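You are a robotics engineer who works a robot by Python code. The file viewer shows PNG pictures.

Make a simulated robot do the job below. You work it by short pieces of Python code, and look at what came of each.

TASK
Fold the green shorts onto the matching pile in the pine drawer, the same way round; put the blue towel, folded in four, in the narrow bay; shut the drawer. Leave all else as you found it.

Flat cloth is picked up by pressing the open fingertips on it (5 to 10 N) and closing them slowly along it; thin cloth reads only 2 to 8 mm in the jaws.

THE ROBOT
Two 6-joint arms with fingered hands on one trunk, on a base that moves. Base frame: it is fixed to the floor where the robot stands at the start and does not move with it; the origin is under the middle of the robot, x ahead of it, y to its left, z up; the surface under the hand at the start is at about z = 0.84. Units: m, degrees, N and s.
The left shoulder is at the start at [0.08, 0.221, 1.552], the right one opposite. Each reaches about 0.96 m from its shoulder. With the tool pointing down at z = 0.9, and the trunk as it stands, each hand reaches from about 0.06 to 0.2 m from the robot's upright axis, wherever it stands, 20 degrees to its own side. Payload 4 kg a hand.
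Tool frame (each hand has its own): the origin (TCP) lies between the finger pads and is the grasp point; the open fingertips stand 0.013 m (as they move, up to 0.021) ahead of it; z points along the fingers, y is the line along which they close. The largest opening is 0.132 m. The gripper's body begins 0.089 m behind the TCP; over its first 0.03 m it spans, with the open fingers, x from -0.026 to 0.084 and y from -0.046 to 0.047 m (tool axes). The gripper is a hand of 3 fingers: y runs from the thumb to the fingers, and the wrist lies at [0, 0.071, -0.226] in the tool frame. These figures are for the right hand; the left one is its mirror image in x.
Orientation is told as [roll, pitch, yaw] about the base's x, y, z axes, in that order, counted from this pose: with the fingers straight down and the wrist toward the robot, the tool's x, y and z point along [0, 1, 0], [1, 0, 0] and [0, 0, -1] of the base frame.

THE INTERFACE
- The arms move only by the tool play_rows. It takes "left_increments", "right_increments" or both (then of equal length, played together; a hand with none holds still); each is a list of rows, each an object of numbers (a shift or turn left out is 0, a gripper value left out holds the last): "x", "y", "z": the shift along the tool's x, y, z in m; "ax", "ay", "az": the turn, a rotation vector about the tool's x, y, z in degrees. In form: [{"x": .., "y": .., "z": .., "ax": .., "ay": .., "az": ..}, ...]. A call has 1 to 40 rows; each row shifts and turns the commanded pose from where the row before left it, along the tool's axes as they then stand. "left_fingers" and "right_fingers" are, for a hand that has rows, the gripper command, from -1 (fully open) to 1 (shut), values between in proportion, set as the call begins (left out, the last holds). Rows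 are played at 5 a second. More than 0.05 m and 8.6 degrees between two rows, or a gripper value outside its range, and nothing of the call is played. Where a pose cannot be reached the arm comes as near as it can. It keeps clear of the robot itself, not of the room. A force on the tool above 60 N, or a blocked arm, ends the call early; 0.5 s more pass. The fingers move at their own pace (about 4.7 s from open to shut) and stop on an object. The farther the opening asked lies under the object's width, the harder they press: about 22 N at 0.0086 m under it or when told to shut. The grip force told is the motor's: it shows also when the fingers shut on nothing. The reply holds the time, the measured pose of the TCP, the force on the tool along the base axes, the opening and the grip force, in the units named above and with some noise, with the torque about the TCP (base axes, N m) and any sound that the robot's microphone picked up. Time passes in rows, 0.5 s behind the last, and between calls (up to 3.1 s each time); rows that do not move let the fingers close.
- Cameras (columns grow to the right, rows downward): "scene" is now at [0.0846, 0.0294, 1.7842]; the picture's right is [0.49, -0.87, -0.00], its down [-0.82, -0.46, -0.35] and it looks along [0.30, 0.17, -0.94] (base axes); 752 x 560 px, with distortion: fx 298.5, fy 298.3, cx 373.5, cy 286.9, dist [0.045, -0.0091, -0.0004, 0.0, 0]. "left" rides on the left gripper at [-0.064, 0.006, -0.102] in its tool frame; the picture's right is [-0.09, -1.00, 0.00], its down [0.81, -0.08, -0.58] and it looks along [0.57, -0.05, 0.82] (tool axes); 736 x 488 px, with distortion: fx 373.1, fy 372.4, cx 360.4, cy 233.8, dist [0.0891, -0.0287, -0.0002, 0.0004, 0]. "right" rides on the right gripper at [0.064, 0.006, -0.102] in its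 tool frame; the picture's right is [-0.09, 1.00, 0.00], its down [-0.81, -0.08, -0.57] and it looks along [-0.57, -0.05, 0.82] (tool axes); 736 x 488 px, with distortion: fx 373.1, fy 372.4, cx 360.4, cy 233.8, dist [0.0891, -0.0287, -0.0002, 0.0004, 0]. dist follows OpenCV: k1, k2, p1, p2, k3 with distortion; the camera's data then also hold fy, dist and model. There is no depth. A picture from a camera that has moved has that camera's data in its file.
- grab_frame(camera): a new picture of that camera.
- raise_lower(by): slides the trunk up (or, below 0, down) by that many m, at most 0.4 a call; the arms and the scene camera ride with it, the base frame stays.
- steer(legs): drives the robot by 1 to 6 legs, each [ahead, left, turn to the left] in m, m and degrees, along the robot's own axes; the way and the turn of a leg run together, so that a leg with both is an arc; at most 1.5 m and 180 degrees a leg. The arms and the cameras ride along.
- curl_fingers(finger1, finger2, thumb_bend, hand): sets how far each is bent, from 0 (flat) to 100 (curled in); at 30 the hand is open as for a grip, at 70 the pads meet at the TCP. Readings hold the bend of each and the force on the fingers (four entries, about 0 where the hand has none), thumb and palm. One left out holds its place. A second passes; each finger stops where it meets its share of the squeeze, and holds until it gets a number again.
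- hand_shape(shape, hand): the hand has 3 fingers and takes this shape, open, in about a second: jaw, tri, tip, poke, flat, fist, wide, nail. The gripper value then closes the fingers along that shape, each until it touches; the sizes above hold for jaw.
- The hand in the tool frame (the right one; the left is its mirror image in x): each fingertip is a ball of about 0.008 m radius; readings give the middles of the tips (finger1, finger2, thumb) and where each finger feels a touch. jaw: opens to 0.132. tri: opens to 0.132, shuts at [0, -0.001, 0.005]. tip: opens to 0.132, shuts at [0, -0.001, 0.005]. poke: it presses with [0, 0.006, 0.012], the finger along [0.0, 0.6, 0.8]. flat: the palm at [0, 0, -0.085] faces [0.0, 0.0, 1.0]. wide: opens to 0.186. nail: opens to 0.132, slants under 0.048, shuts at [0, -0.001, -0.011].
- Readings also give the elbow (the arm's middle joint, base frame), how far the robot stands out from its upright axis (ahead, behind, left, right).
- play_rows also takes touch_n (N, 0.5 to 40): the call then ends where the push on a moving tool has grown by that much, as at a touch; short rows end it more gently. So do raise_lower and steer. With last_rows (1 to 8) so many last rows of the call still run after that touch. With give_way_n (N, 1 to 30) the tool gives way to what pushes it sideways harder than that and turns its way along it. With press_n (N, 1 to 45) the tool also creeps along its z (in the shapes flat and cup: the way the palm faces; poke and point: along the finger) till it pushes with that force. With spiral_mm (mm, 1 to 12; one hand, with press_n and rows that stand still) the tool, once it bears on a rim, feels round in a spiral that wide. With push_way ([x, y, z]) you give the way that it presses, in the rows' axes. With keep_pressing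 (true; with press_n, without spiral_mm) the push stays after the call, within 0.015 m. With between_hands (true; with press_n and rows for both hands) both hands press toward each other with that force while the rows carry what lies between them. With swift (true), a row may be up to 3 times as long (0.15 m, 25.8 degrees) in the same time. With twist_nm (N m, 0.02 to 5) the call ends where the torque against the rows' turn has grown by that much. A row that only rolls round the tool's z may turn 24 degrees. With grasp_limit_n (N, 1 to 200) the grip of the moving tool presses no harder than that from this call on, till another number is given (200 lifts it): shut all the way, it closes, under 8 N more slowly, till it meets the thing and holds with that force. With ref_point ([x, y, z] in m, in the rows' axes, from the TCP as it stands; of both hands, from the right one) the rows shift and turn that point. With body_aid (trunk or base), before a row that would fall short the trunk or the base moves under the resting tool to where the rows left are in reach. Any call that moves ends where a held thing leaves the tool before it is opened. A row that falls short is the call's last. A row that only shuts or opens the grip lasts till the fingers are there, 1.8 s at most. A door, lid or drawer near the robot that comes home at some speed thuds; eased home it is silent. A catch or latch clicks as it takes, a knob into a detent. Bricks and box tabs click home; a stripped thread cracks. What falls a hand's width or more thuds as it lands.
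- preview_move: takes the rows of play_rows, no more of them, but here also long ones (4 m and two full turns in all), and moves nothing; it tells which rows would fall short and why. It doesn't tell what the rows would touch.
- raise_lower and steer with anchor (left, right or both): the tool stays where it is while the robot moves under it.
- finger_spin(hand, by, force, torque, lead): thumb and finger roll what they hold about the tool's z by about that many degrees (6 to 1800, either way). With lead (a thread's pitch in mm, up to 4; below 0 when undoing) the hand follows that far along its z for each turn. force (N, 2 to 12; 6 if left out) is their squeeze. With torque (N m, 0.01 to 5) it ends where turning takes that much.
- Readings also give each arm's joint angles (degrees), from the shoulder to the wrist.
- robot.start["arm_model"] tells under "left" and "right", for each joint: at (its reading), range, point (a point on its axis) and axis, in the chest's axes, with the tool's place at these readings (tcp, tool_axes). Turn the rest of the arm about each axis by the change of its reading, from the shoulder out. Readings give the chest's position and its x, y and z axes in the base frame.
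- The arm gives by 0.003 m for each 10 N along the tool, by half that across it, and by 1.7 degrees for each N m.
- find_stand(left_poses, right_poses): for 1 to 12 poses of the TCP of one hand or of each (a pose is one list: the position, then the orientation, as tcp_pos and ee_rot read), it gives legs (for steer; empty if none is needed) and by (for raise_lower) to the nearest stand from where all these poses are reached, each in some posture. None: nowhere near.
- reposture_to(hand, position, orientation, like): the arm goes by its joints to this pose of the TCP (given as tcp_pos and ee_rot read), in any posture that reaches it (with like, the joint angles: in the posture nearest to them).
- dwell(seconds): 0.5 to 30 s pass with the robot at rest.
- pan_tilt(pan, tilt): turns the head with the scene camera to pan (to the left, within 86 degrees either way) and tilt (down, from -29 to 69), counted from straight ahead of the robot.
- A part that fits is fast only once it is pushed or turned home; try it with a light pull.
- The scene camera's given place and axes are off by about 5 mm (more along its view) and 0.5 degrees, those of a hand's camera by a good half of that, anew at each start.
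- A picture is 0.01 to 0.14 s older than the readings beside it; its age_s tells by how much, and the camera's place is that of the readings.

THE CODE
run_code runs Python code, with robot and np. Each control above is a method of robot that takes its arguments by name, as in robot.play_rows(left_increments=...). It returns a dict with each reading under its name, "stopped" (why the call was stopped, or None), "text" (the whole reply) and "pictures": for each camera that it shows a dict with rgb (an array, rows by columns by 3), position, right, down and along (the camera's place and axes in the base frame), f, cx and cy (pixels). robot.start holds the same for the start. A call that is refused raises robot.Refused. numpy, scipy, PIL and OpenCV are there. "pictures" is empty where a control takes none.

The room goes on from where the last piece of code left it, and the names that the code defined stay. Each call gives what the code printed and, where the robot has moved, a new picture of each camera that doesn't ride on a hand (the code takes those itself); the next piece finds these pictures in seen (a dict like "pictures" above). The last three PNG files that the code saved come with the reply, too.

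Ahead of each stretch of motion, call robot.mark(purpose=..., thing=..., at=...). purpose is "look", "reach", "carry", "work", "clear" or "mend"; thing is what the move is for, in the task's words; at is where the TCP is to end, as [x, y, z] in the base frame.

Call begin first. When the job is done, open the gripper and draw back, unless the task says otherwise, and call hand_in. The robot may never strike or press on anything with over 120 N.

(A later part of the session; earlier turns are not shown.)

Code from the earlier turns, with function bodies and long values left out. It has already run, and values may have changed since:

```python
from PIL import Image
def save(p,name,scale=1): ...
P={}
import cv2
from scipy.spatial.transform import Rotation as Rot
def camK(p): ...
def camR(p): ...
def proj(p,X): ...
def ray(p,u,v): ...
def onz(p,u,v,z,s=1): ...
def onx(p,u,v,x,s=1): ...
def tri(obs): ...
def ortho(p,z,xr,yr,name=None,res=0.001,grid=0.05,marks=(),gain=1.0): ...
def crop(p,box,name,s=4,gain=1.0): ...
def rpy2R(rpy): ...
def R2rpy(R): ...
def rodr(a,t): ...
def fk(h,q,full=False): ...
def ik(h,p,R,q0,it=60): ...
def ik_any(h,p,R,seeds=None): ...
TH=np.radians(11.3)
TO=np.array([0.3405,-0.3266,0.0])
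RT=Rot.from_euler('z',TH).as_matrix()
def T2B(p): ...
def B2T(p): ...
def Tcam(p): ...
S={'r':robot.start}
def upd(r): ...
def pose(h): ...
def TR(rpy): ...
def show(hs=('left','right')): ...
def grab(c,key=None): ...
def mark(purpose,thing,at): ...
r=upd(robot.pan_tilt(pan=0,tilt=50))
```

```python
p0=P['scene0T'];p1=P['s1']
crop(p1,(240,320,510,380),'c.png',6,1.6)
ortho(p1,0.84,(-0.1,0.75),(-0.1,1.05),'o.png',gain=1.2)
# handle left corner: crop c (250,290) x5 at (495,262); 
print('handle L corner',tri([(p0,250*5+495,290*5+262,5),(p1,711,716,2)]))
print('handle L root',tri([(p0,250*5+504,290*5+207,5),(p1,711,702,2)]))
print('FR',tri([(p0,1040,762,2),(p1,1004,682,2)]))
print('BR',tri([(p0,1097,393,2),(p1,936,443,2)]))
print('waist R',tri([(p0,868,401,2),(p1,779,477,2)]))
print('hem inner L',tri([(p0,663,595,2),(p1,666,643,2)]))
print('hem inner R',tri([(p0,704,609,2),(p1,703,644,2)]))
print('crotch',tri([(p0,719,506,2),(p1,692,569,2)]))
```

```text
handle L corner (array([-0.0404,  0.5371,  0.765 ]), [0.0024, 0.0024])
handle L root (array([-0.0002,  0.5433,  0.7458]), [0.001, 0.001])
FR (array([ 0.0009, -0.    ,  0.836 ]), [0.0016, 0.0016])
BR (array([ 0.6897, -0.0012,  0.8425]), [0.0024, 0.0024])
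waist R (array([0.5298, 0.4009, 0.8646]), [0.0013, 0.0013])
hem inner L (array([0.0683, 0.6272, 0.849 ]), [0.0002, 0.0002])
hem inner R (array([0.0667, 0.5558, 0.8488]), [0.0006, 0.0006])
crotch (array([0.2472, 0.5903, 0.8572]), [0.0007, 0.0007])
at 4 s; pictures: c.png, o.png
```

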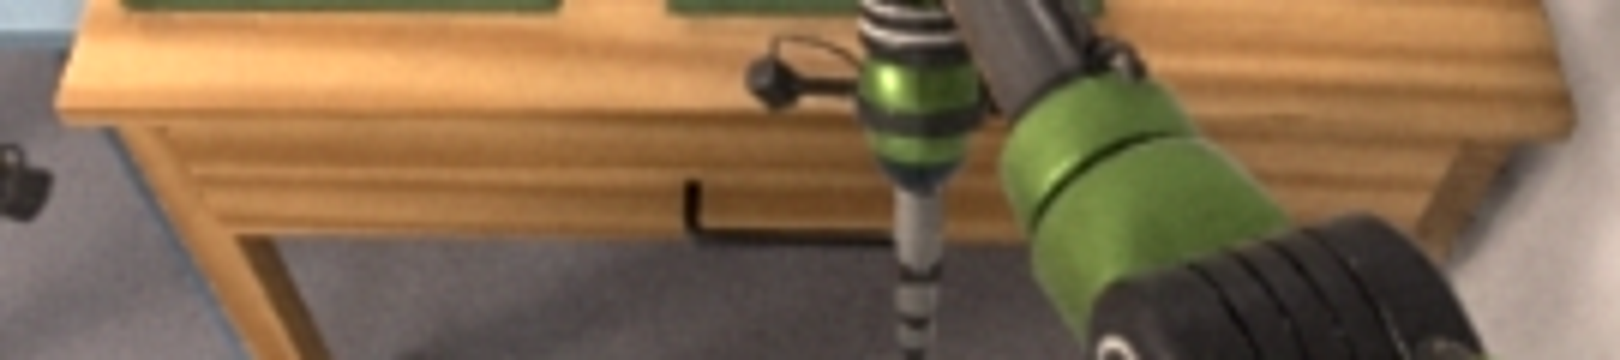

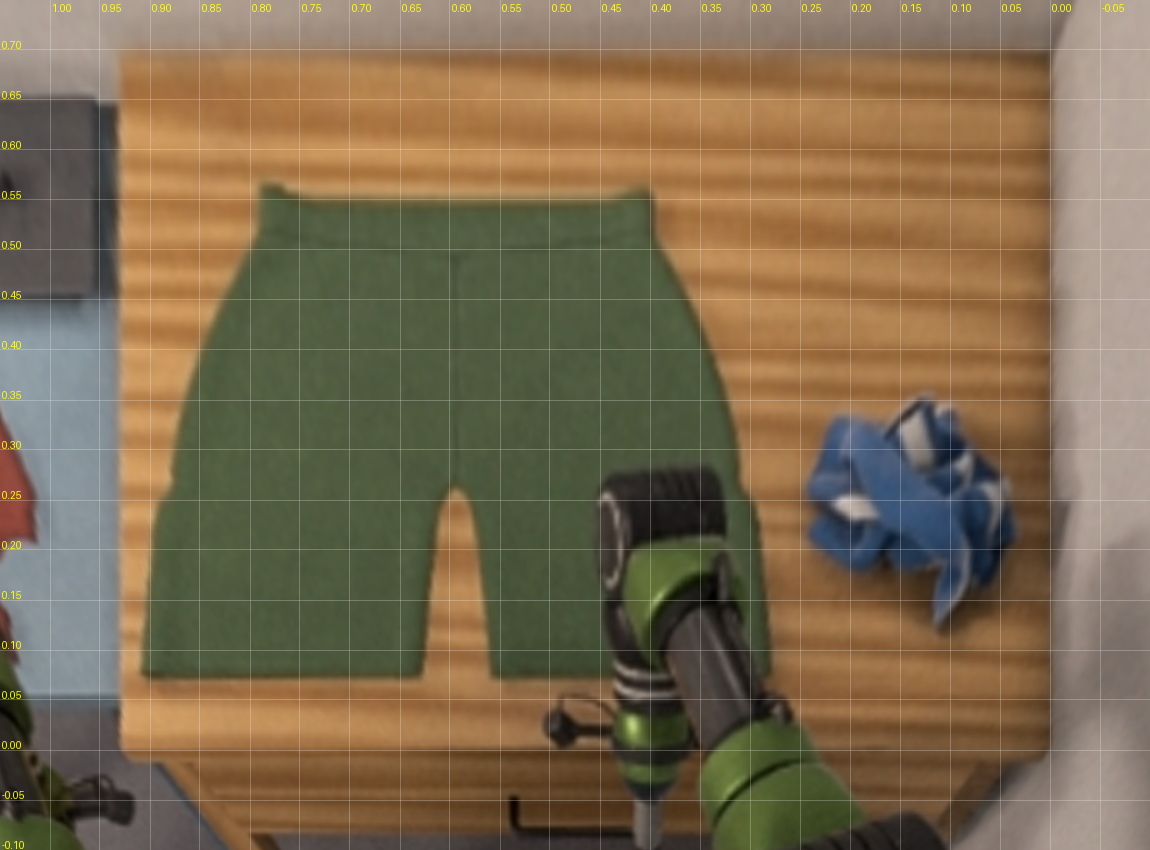

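```python
from scipy.interpolate import PchipInterpolator
from scipy.spatial.transform import Slerp
def gv(w): return float(np.clip(1-2*w/0.132,-1,1))
def mkpath(start,wps,smooth=True):
    ps=[np.array(start[0],float)];Rs=[start[1]]
    for p,R in wps:
        ps.append(np.array(p,float)); Rs.append(Rs[-1] if R is None else (TR(R) if np.ndim(R)==1 else R))
    ps=np.array(ps); rr=Rot.from_matrix(np.array(Rs))
    d=np.linalg.norm(np.diff(ps,axis=0),axis=1); a=np.degrees((rr[:-1].inv()*rr[1:]).magnitude())
    c=np.maximum(np.maximum(d/0.05,a/8.6),1e-3); s=np.r_[0,np.cumsum(c)]; L=s[-1]; s=s/L
    fp=PchipInterpolator(s,ps,axis=0) if (smooth and len(ps)>2) else (lambda t: np.stack([np.interp(t,s,ps[:,k]) for k in range(3)],-1))
    fr=Slerp(s,rr)
    return fp,fr,L
def ease(n,e0=True,e1=True):
    w=np.ones(n)
    if n>=4:
        if e0: w[0]=0.4; w[1]=0.8
        if e1: w[-1]=min(w[-1],0.35); w[-2]=min(w[-2],0.75)
    return np.clip(np.cumsum(w)/w.sum(),0,1)
def torows(start,poses):
    p,R=start; rows=[]
    for p2,R2 in poses:
        d=R.T@(p2-p); a=np.degrees(Rot.from_matrix(R.T@R2).as_rotvec())
        rows.append(dict(x=float(d[0]),y=float(d[1]),z=float(d[2]),ax=float(a[0]),ay=float(a[1]),az=float(a[2]))); p,R=p2,R2
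    return rows
def rowok(rows): return all(np.linalg.norm([r['x'],r['y'],r['z']])<=0.0495 and np.linalg.norm([r['ax'],r['ay'],r['az']])<=8.5 for r in rows)
def chestT():
    r=S['r']; return B2T(r['chest position']), RT.T@np.array(r['chest axes']).T
def checkik(h,poses,dz=0,db=(0,0),verbose=True):
    c,Rc=chestT(); c=c+np.array([db[0],db[1],dz]); q=np.array(S['r'][h+'_joint angles'],float); out=[];bad=[];mv=9
    for i,(p,R) in enumerate(poses):
        q,e=ik(h,Rc.T@(p-c),Rc.T@R,q); out.append(q.copy())
        if e>2e-3: bad.append((i,round(e,3)))
        pts=fk(h,q,True)[2]@Rc.T+c; mv=min(mv,pts[:,1].min())
    out=np.array(out)
    if verbose: print('  ik',h,'bad',bad,'min',np.round(out.min(0)),'max',np.round(out.max(0)),'min v of joints %.2f'%mv)
    return bad
def plan(left=None,right=None,speed=0.85,n=None,smooth=True,hold=0,e0=True,e1=True):
    W={h:w for h,w in (('left',left),('right',right)) if w is not None}
    st={h:pose(h) for h in W}; PP={h:mkpath(st[h],W[h],smooth) for h in W}
    if n is None: n=max(1,int(np.ceil(max(v[2] for v in PP.values())/speed+1.2)))
    while True:
        t=ease(n,e0,e1); poses={h:list(zip(PP[h][0](t),PP[h][1](t).as_matrix())) for h in W}
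        rows={h:torows(st[h],poses[h]) for h in W}
        if all(rowok(r) for r in rows.values()): break
        n+=1
    for h in W: rows[h]+=[dict(x=0,y=0,z=0)]*hold
    return rows,poses
def go(left=None,right=None,lf=None,rf=None,speed=0.85,n=None,smooth=True,hold=0,dry=False,force=False,e0=True,e1=True,quiet=False,**kw):
    rows,poses=plan(left,right,speed,n,smooth,hold,e0,e1)
    bad=False
    for h in rows: bad|=bool(checkik(h,poses[h],verbose=dry))
    N=len(next(iter(rows.values())))
    if dry:
        print('rows',N)
        if N<=40: print(robot.preview_move(**{h+'_increments':rows[h] for h in rows})['text'][:900])
        return
    if bad and not force:
        for h in rows: checkik(h,poses[h])
        raise RuntimeError('ik fails')
    for k in range(0,N,40):
        a={h+'_increments':rows[h][k:k+40] for h in rows}
        if lf is not None: a['left_fingers']=lf
        if rf is not None: a['right_fingers']=rf
        r=upd(robot.play_rows(**a,**kw))
        if r['stopped']: break
    if not quiet: show(tuple(rows))
    return r
print(tri([(p0,250*5+495,290*5+262,5),(p1,240*6+694,320*6+234,6)]),tri([(p0,250*5+504,290*5+207,5),(p1,240*6+692,320*6+184,6)]))
Rh=TR([0,-50,0]); HB=np.array([-0.045,0.465,0.755])
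pre=HB-0.085*Rh[:,2]
print(pre)
go(left=[([-0.22,0.85,1.10],[0,0,115])],right=[(pre+[0,0,0.15],Rh)],dry=True)
print(checkik('right',[(HB+[-d,0,0],Rh) for d in np.arange(0,0.4,0.05)],dz=-0.15))
```

```text
(array([-0.0392,  0.5379,  0.7559]), [0.002, 0.002]) (array([-0.0009,  0.5435,  0.7506]), [0.0001, 0.0001])
[-0.1101  0.465   0.8096]
  ik left bad [(0, 0.007), (1, 0.031), (2, 0.06), (3, 0.086), (4, 0.108), (5, 0.125), (6, 0.134), (7, 0.137), (8, 0.133), (9, 0.124), (10, 0.111), (11, 0.095), (12, 0.077), (13, 0.058), (14, 0.039), (15, 0.024), (16, 0.017)] min [  24.   10.    0.   48.  -15. -115.  -23.] max [  33.   31.    0.  110.   46. -115.  104.] min v of joints 0.68
  ik right bad [] min [ -32.    6.    0.   43.   -5. -115.   18.] max [-17.  35.   0.  87.  11. -84.  32.] min v of joints 0.24
rows 17
left hand would fall short: row 1, 2, 3, 4, 5, 6, 7, 8, 9, 10, 11, 12, 13, 14, 15, 16, 17 (row 1: joint 5 at its end (1 is at the shoulder); short by 0.004 m and 2.0 degrees; no clear posture reaches the last pose from here; it does with the base 0.0 m ahead and 0.1 to the left; it does with the tool turned by [15.0, -2.0, 0.0] degrees about the base axes; with body_aid the robot looks for a place from which the rows are in reach)
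left fingertips at the last pose, as now bent (base frame): [[-0.078, 0.529, 1.096], [-0.097, 0.515, 1.096], [0.001, 0.402, 1.097]]
right fingertips at the last pose, as now bent (base frame): [[0.188, 0.128, 1.014], [0.193, 0.104, 1.014], [0.096, 0.097, 0.901]]
  ik right bad [] min [-72. -21.   0.  63. -10. -79.  29.] max [-27.  17.   0. 103.  -5. -71.  74.] min v of joints 0.15
[]
at 4 s; pictures: scene
```

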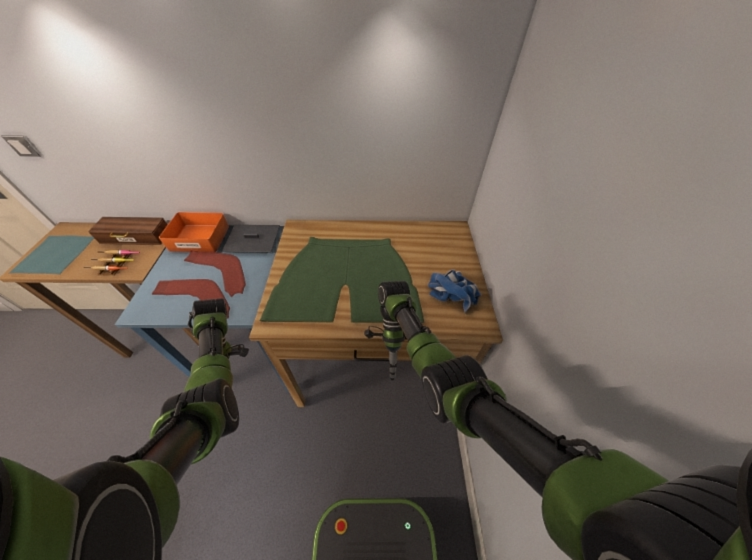

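```python
def O(yaw,fwd=0,lft=0):
    "fingers down, turned by yaw; leaning so that the tips point fwd degrees ahead and lft degrees to the left (table frame)"
    rv=np.radians([lft,-fwd,0]); return Rot.from_rotvec(rv).as_matrix()@TR([0,0,yaw])
Lw=[([-0.14,0.91,0.97],O(50,15)),([-0.14,0.88,1.09],O(135,10))]
pre=np.array([-0.042,0.465,0.753])-0.085*Rh[:,2]
go(left=Lw,right=[(pre+[0,0,0.15],Rh)],dry=True)
mark('reach','pine drawer handle',pre)
go(left=Lw,right=[(pre+[0,0,0.15],Rh)],rf=gv(0.055))
upd(robot.raise_lower(by=-0.15)); show()
save(grab('right','r1'),'r.png',2); grab('scene','s2');
```

```text
ik left bad [(1, 0.008), (2, 0.017), (3, 0.025), (4, 0.029), (5, 0.03), (6, 0.027), (7, 0.023), (8, 0.021), (9, 0.016), (10, 0.008)] min [  25.   12.    0.   47.  -15. -115.  -24.] max [ 34.  31.   0. 103.  47. -94. 111.] min v of joints 0.68
  ik right bad [] min [ -31.    6.    0.   42.   -5. -115.   18.] max [-17.  35.   0.  86.  11. -84.  32.] min v of joints 0.24
rows 20
left hand would fall short: row 2, 3, 4, 5, 6, 7, 8, 9, 10, 11, 12, 13, 14, 15, 16, 17, 18, 19, 20 (row 2: joint 5 at its end (1 is at the shoulder); short by 0.007 m and 6.0 degrees; another posture of the arm reaches the last pose; with body_aid the robot looks for a place from which the rows are in reach)
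left fingertips at the last pose, as now bent (base frame): [[-0.024, 0.559, 1.079], [-0.037, 0.539, 1.076], [0.091, 0.466, 1.096]]
right fingertips at the last pose, as now bent (base frame): [[0.191, 0.13, 1.012], [0.196, 0.106, 1.012], [0.099, 0.099, 0.899]]
  ik left bad [(1, 0.008), (2, 0.017), (3, 0.025), (4, 0.029), (5, 0.03), (6, 0.027), (7, 0.023), (8, 0.021), (9, 0.016), (10, 0.008)] min [  25.   12.    0.   47.  -15. -115.  -24.] max [ 34.  31.   0. 103.  47. -94. 111.] min v of joints 0.68
  ik right bad [] min [ -31.    6.    0.   42.   -5. -115.   18.] max [-17.  35.   0.  86.  11. -84.  32.] min v of joints 0.24
Traceback (most recent call last):
  File "code9", line 9, in <module>
    go(left=Lw,right=[(pre+[0,0,0.15],Rh)],rf=gv(0.055))
    ~~^^^^^^^^^^^^^^^^^^^^^^^^^^^^^^^^^^^^^^^^^^^^^^^^^^
  File "code8", line 61, in go
    raise RuntimeError('ik fails')
RuntimeError: ik fails
at 4 s; pictures: scene
```

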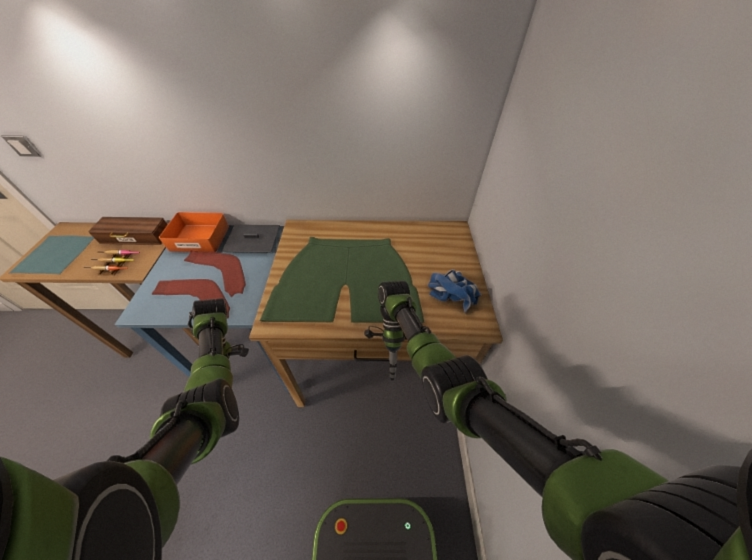

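```python
def jwps(h,p,R,seed=None,k=6):
    c,Rc=chestT(); q0=np.array(S['r'][h+'_joint angles'],float); sg=1 if h=='left' else -1
    q1,e=ik(h,Rc.T@(np.array(p)-c),Rc.T@R,q0 if seed is None else seed,150); assert e<1e-3,(q1,e)
    out=[]
    for t in np.linspace(0,1,k+1)[1:-1]:
        pp,RR=fk(h,q0+(q1-q0)*t); out.append((Rc@pp+c,Rc@RR))
    return out+[(np.array(p,float),R)]
Lw=jwps('left',[-0.14,0.88,1.09],O(135,10),seed=[30,15,0,100,30,-90,110])
for p,R in Lw: print(p,np.round(R2rpy(R)))
rows,poses=plan(left=Lw,right=[(pre+[0,0,0.15],Rh)])
txt=robot.preview_move(left_increments=rows['left'],right_increments=rows['right'])['text']; print(txt)
if 'fall short' not in txt:
    mark('reach','pine drawer handle',pre)
    go(left=Lw,right=[(pre+[0,0,0.15],Rh)],rf=gv(0.055))
    upd(robot.raise_lower(by=-0.15)); show()
    save(grab('right','r1'),'r.png',2); grab('scene','s2');
```

```text
[-0.1359  0.9346  0.9313] [  5. -13.  22.]
[-0.1192  0.9517  0.9563] [  2. -22.  45.]
[-0.1164  0.9575  0.9853] [ -6. -25.  72.]
[-0.1221  0.9479  1.0155] [-13. -19.  97.]
[-0.1308  0.9215  1.0488] [-14.  -7. 118.]
[-0.14  0.88  1.09] [ -7.   7. 135.]
every row is in reach
left fingertips at the last pose, as now bent (base frame): [[-0.024, 0.559, 1.079], [-0.037, 0.539, 1.076], [0.091, 0.466, 1.096]]
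right fingertips at the last pose, as now bent (base frame): [[0.191, 0.13, 1.012], [0.196, 0.106, 1.012], [0.099, 0.099, 0.899]]
t 10.0 stopped None | base uv [-0.6765  0.4631] hd 0.7 chest z 1.552
  left [-0.1422  0.8793  1.0908] [ -7.2   7.1 134.4] F [-0.7 -1.1 -8.2] w 0.132 g 0.1 ff [0.0, 0.1, 0.1, 0.0, 0.0, 0.0] q [33.3, 11.6, 0.0, 104.0, 44.9, -94.9, 110.8]
  right [-0.1086  0.4646  0.9588] [ -0.3 -49.8   0.3] F [ 0.4 -1.   0.6] w 0.0545 g 0.0 ff [0.0, 0.0, 0.1, 0.0, 0.1, 0.0] q [-31.4, 5.6, 0.0, 87.0, -5.3, -84.2, 32.1]
t 12.3 stopped None | base uv [-0.6764  0.4631] hd 0.7 chest z 1.402
  left [-0.142   0.8788  0.942 ] [ -7.2   7.1 134.4] F [-0.6 -1.4 -8. ] w 0.132 g 0.0 ff [0.0, 0.0, 0.0, 0.1, 0.1, 0.0] q [33.3, 11.6, 0.0, 104.1, 44.8, -94.9, 110.9]
  right [-0.1096  0.4648  0.8096] [ -0.2 -49.8   0.3] F [ 0.2 -0.4  0.3] w 0.0545 g 0.1 ff [0.0, 0.0, 0.0, 0.0, 0.0, 0.0] q [-31.5, 5.5, 0.0, 87.1, -5.3, -84.2, 32.2]
at 12 s; pictures: scene, r.png
```

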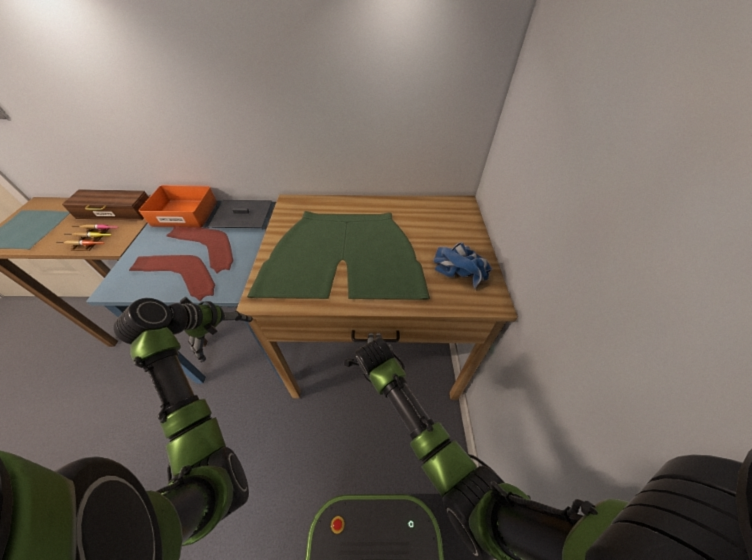

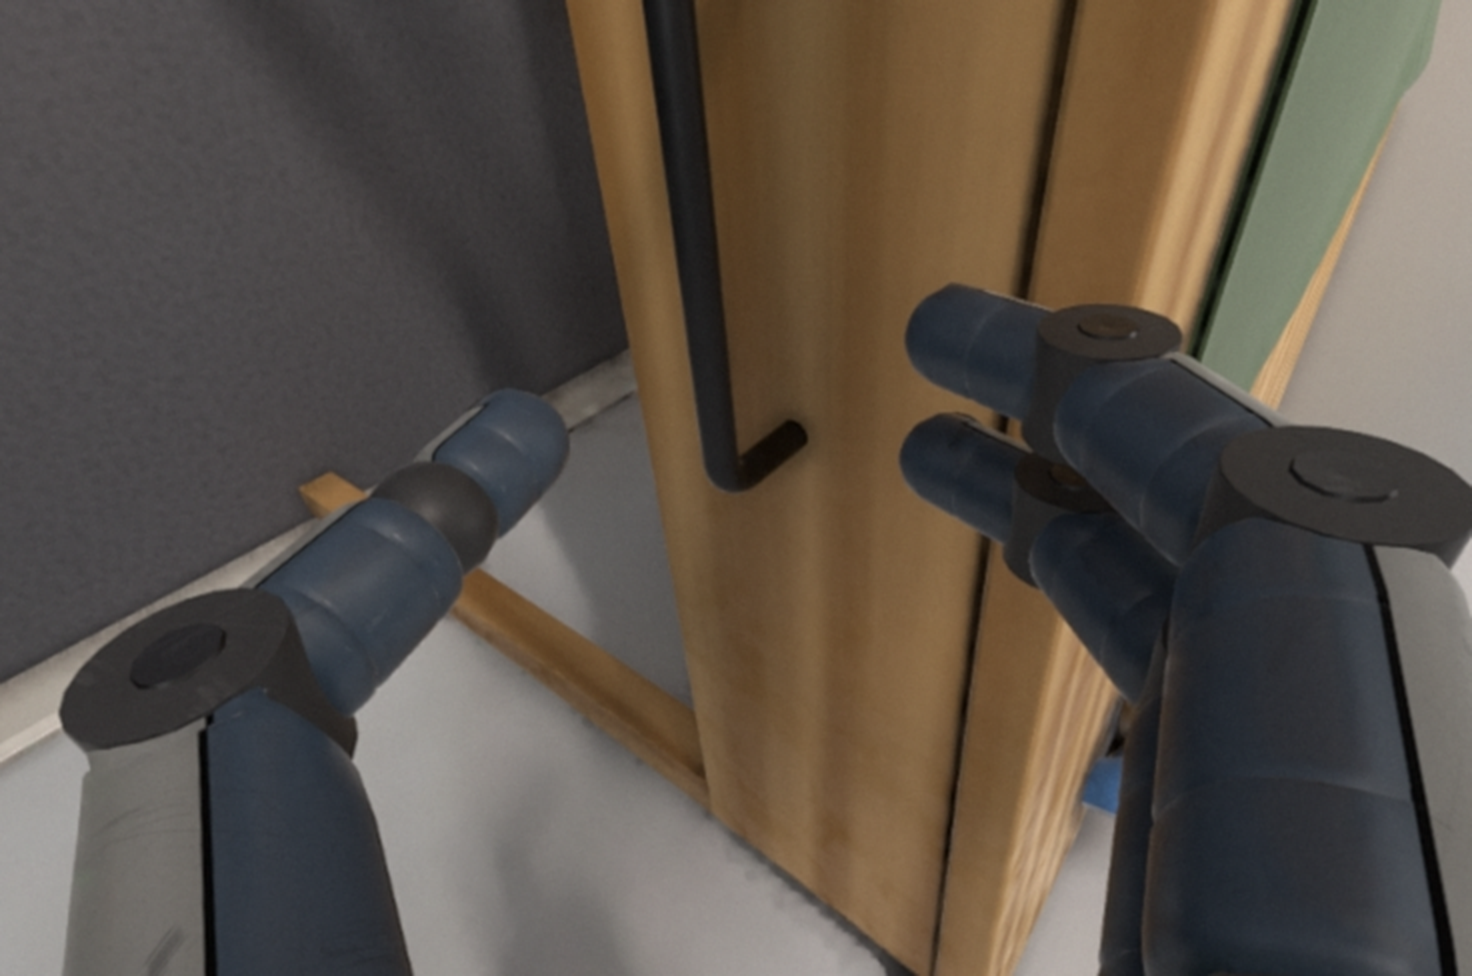

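```python
r1=P['r1']
print(tri([(p0,250*5+703,290*5+324,5),(r1,724,476,2)]),tri([(p0,250*5+719,290*5+283,5),(r1,797,434,2)]))
crop(P['s2'],(330,310,420,360),'c.png',10,1.6)
for v in [0.39,0.465,0.54]:
    print(proj(r1,[-0.04,v,0.752])*2,(proj(P['s2'],[-0.04,v,0.752])-[330,310])*10)
print(S['r']['text'])
```

```text
(array([-0.0353,  0.3861,  0.741 ]), [0.0027, 0.0027]) (array([-0.0044,  0.3853,  0.747 ]), [0.0002, 0.0002])
[[743.7045 476.5527]] [[667.5688 298.6264]]
[[722.7805 241.0872]] [[449.687  296.1953]]
[[ 688.61  -150.805]] [[232.0387 294.0019]]
t: 12.3
left_tcp_pos: [0.0291, 0.5073, 0.942]
left_ee_rot: [-7.2, 7.1, 145.7]
left_wrist_force: [-0.3, -1.5, -8.0]
left_wrist_torque: [0.25, -0.4, 0.14]
left_gripper_width: 0.132
left_gripper_force: 0.0
left_shape: jaw
left_bend: [30.0, 30.0, 30.0]
left_finger forces: [0.0, 0.0, 0.0, 0.1, 0.1, 0.0]
left_fingertips: [[-0.0118, 0.0741, 0.0047], [0.0124, 0.0742, 0.0044], [-0.0004, -0.0748, 0.0037]]
left_joint angles: [33.3, 11.6, 0.0, 104.1, 44.8, -94.9, 110.9]
left_elbow: [-0.299, 0.307, 1.043]
right_tcp_pos: [0.142, 0.1077, 0.8096]
right_ee_rot: [-0.2, -49.8, 11.6]
right_wrist_force: [0.3, -0.3, 0.3]
right_wrist_torque: [0.03, 0.04, 0.06]
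right_gripper_width: 0.0545
right_gripper_force: 0.1
right_shape: jaw
right_bend: [53.0, 53.0, 53.0]
right_finger forces: [0.0, 0.0, 0.0, 0.0, 0.0, 0.0]
right_fingertips: [[0.0121, 0.0363, 0.0064], [-0.0118, 0.0359, 0.0058], [0.0004, -0.0374, 0.0034]]
right_joint angles: [-31.5, 5.5, 0.0, 87.1, -5.3, -84.2, 32.2]
right_elbow: [-0.233, -0.154, 1.033]
trunk travel left (down, up): [-0.654, 0.186]
robot x, y, heading: [-0.4135, -0.005, 12.0]
stands out: [0.6, 0.29, 0.53, 0.32]
chest position: [-0.4082, -0.0035, 1.4022]
chest axes: [[0.9784, 0.2069, -0.002], [-0.2069, 0.9784, -0.001], [0.0018, 0.0014, 1.0]]
head pan, tilt: [0.0, 50.0]
at 12 s; pictures: c.png
```

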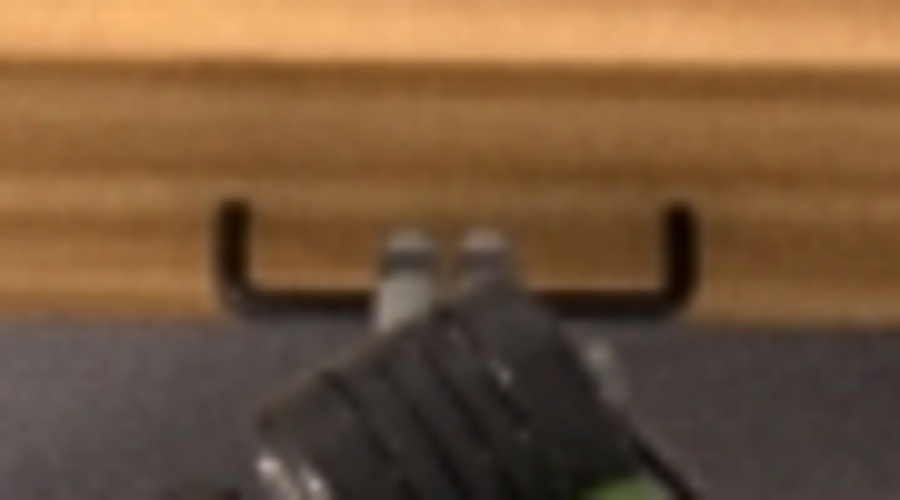

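```python
BAR=np.array([-0.042,0.465,0.746]); G=BAR+0.006*Rh[:,2]
mark('reach','pine drawer handle',G)
go(right=[(G,Rh)],rf=gv(0.034),speed=0.4)
def still(h,n,f=None,**kw):
    hs=['left','right'] if h=='both' else [h]; a={}
    for k in hs:
        a[k+'_increments']=[dict(x=0,y=0,z=0)]*n
        if f is not None: a[k+'_fingers']=f
    r=upd(robot.play_rows(**a,**kw)); show(tuple(hs)); return r
still('right',2,1.0)
save(grab('right','r2'),'r.png',1)
```

```text
t 14.1 stopped None | base uv [-0.6765  0.4631] hd 0.7 chest z 1.402
  right [-0.0369  0.4642  0.7419] [  0.3 -50.2  -0.3] F [ 0.7 -0.5  0.5] w 0.0352 g 0.2 ff [0.0, 0.1, 0.1, 0.1, 0.0, 0.0] q [-26.8, 18.4, 0.0, 58.2, -4.9, -67.3, 29.0]
t 16.9 stopped None | base uv [-0.6765  0.4631] hd 0.7 chest z 1.402
  right [-0.0364  0.4634  0.7371] [  0.2 -50.1  -0.2] F [ 0.8 -0.5 -8.7] w 0.0037 g 22.1 ff [4.0, 4.1, 0.0, 0.1, 18.5, 0.0] q [-26.8, 18.5, 0.0, 57.3, -5.0, -66.6, 29.0]
at 17 s; pictures: scene, r.png
```

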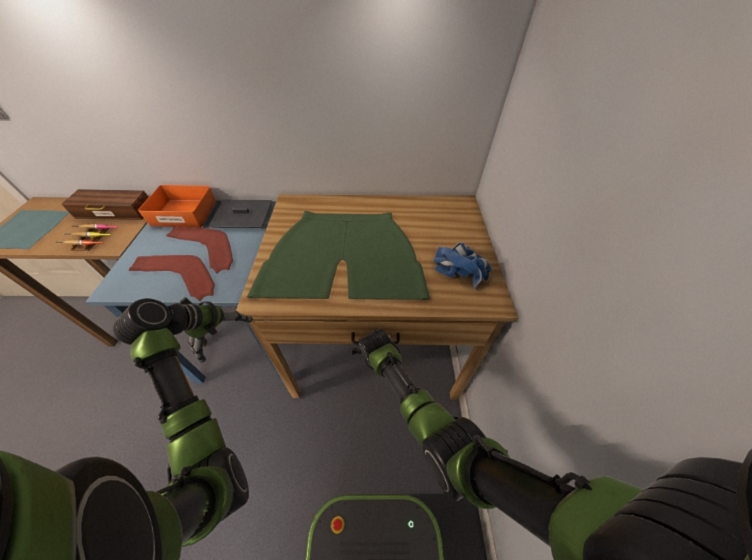

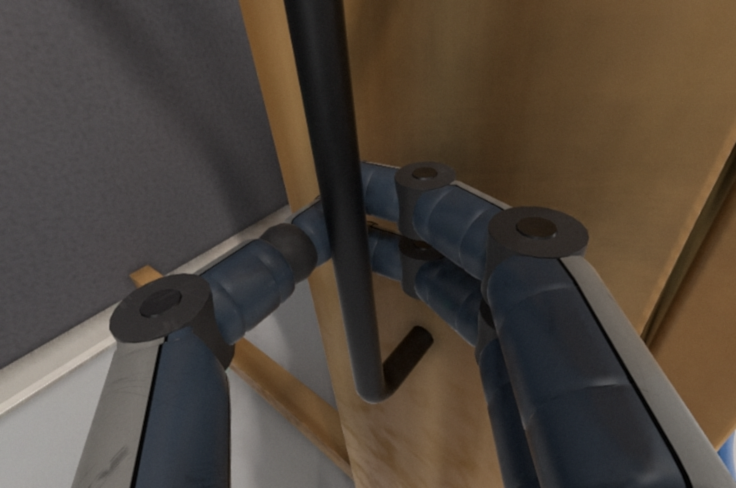

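```python
p,R=pose('right'); tgt=p+[-0.27,0,-0.003]
mark('work','pine drawer',tgt)
go(right=[(p+[-0.03,0,-0.003],R),(tgt,R)],speed=0.45,give_way_n=10)
save(grab('scene','s3'),'s.png',2)
```

```text
t 20.3 stopped None | base uv [-0.6764  0.4632] hd 0.7 chest z 1.402
  right [-0.3051  0.4651  0.7359] [  0.4 -50.3  -0.2] F [ 2.7  1.1 -4.6] w 0.0018 g 22.6 ff [6.1, 6.2, 0.0, 0.1, 17.5, 0.1] q [-54.3, -15.0, 0.0, 95.3, -8.7, -74.1, 56.8]
at 20 s; pictures: scene, s.png
```

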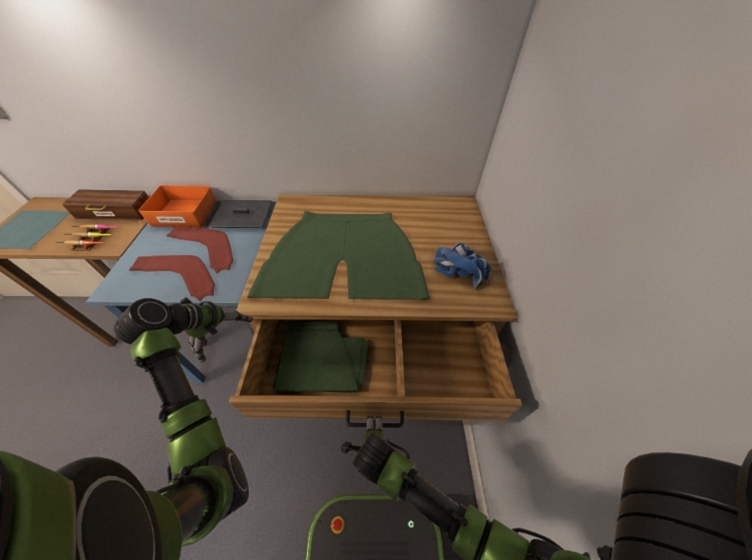

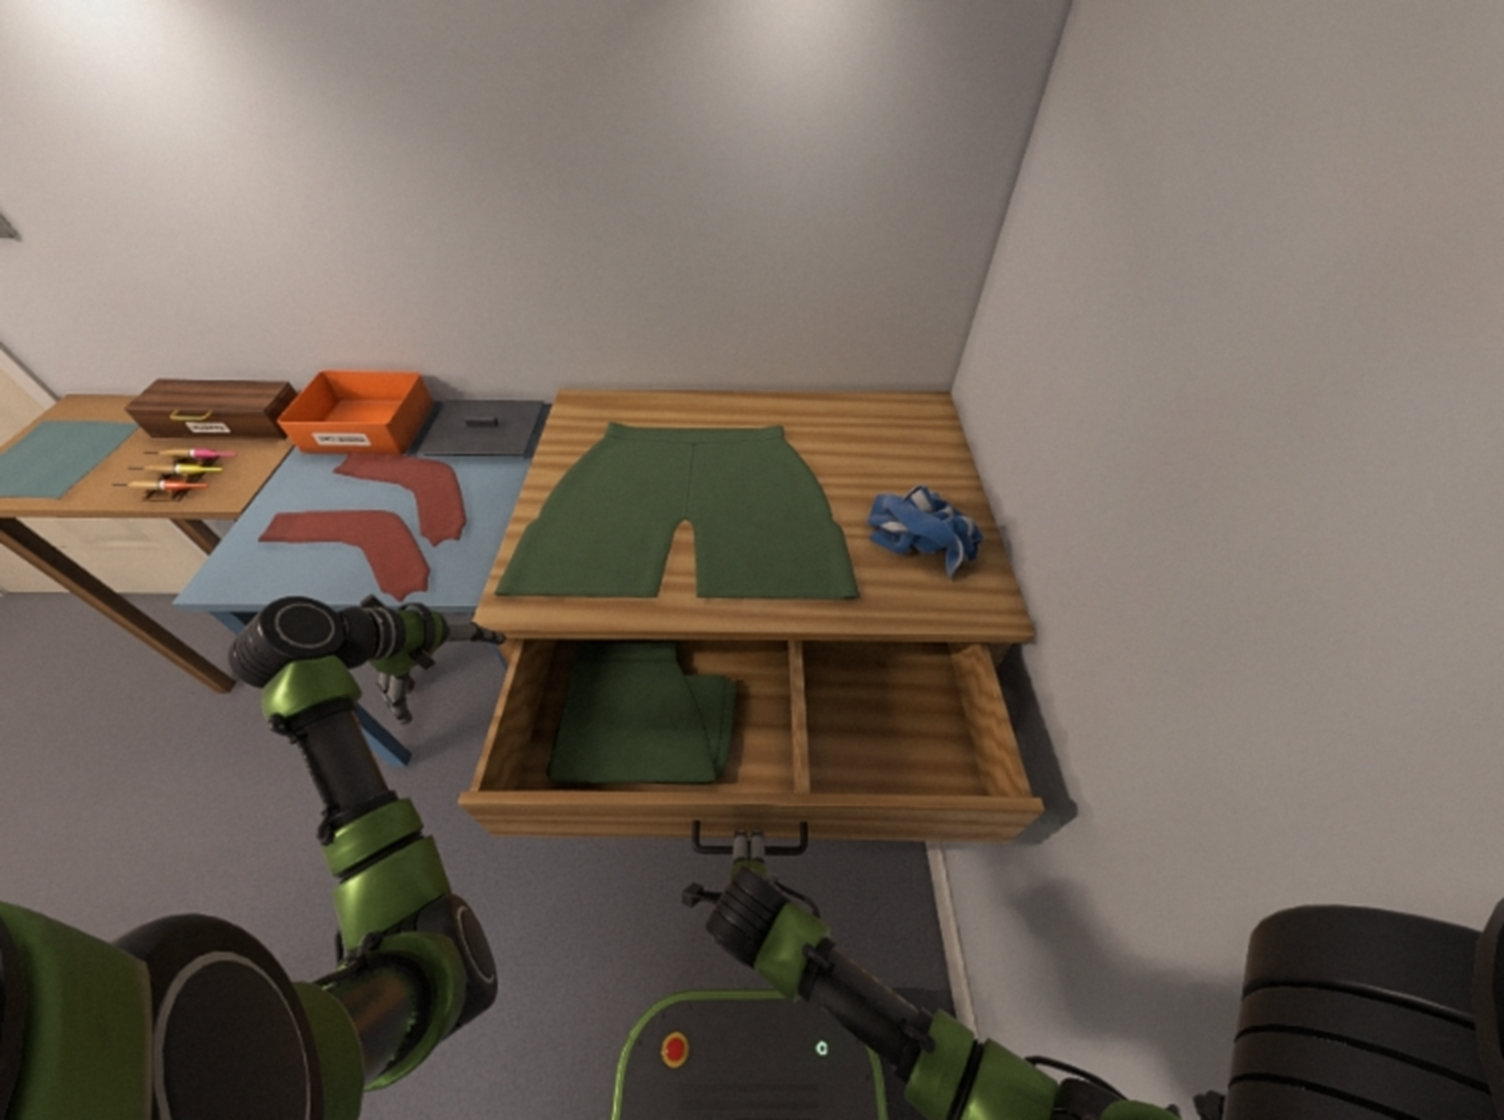

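```python
crop(P['s3'],(255,305,415,405),'c.png',9,2.2)
l=grab('left','l3'); crop(l,(0,0,736,488),'l.png',2,1.3)
ortho(P['s3'],0.72,(-0.32,0.2),(0.0,0.95),'o.png',res=0.0007,gain=2.0)
```

```text
at 20 s; pictures: c.png, l.png, o.png
```

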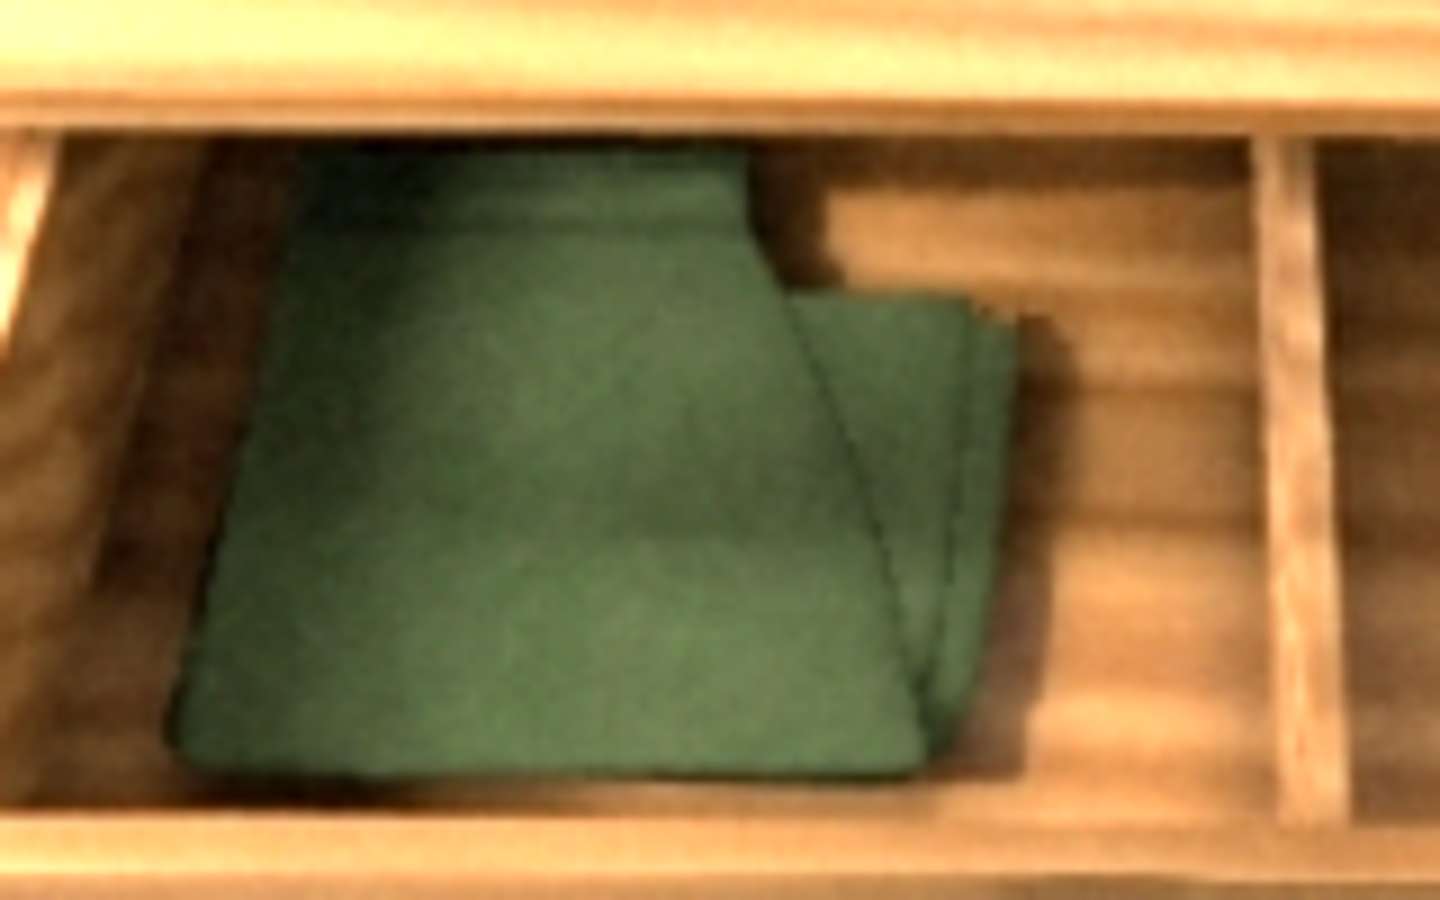

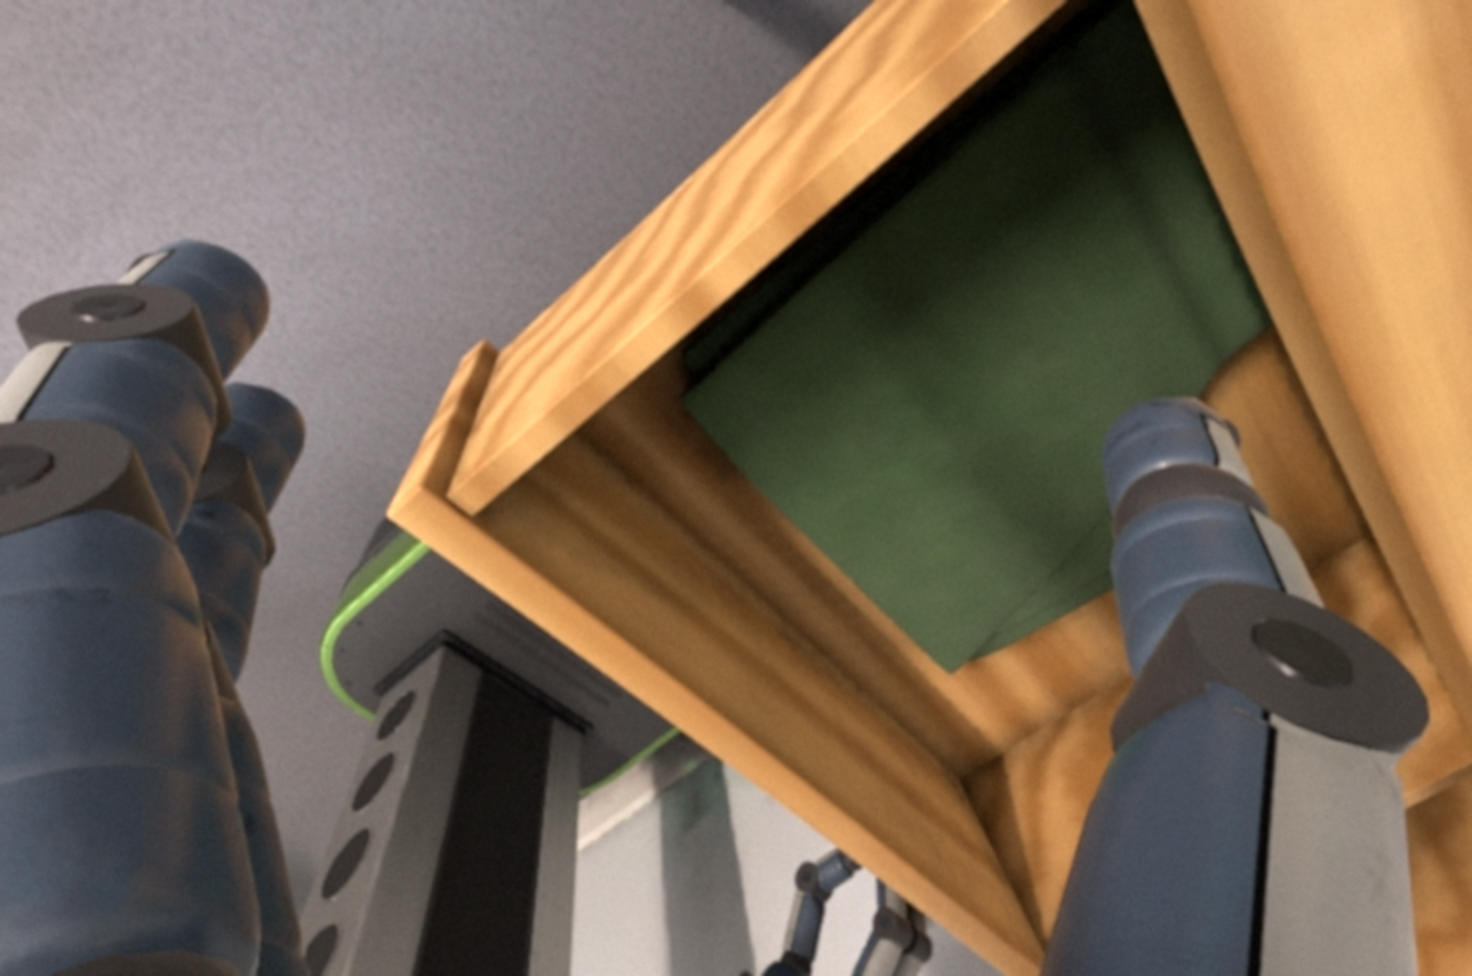

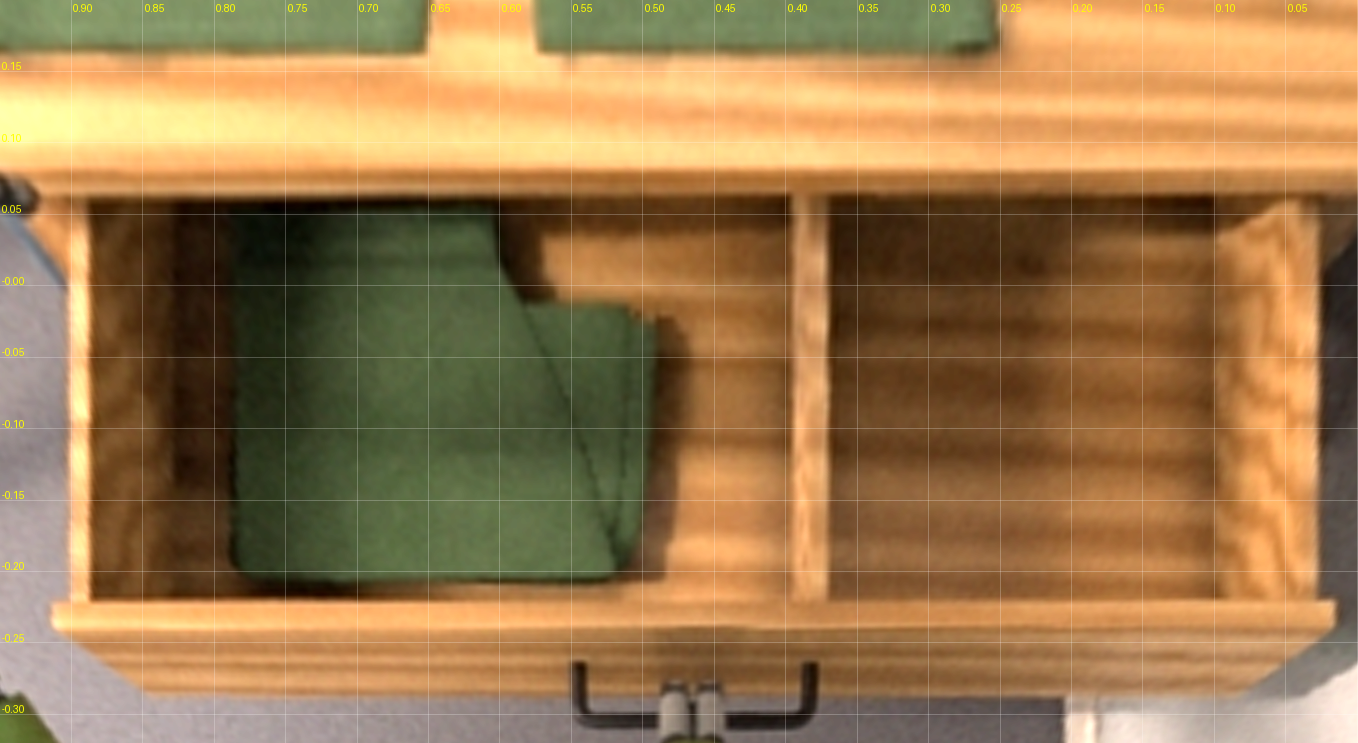

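```python
def avg(c,n=6,key=None):
    ps=[grab(c) for i in range(n)]; p=dict(ps[-1]); p['f32']=np.mean([q['rgb'].astype(np.float32) for q in ps],0); p['rgb']=np.clip(p['f32']+.5,0,255).astype(np.uint8)
    if key: P[key]=p
    return p
def enh(p,box,name,s=4,gain=2.0,gam=0.7,sharp=0.0):
    a=p.get('f32',p['rgb']).astype(np.float32)[box[1]:box[3],box[0]:box[2]]
    a=cv2.resize(a,None,fx=s,fy=s,interpolation=cv2.INTER_CUBIC)
    if sharp: a=a+sharp*(a-cv2.GaussianBlur(a,(0,0),s*1.2))
    a=255*np.clip(a*gain/255,0,1)**gam
    Image.fromarray(a.astype(np.uint8)).save(name)
l=avg('left',10,'l3'); s=avg('scene',10,'s3')
enh(l,(320,0,660,350),'l.png',4,2.0,0.6,0.8)
enh(s,(260,312,385,400),'c.png',11,2.4,0.8,1.2)
```

```text
at 20 s; pictures: l.png, c.png
```

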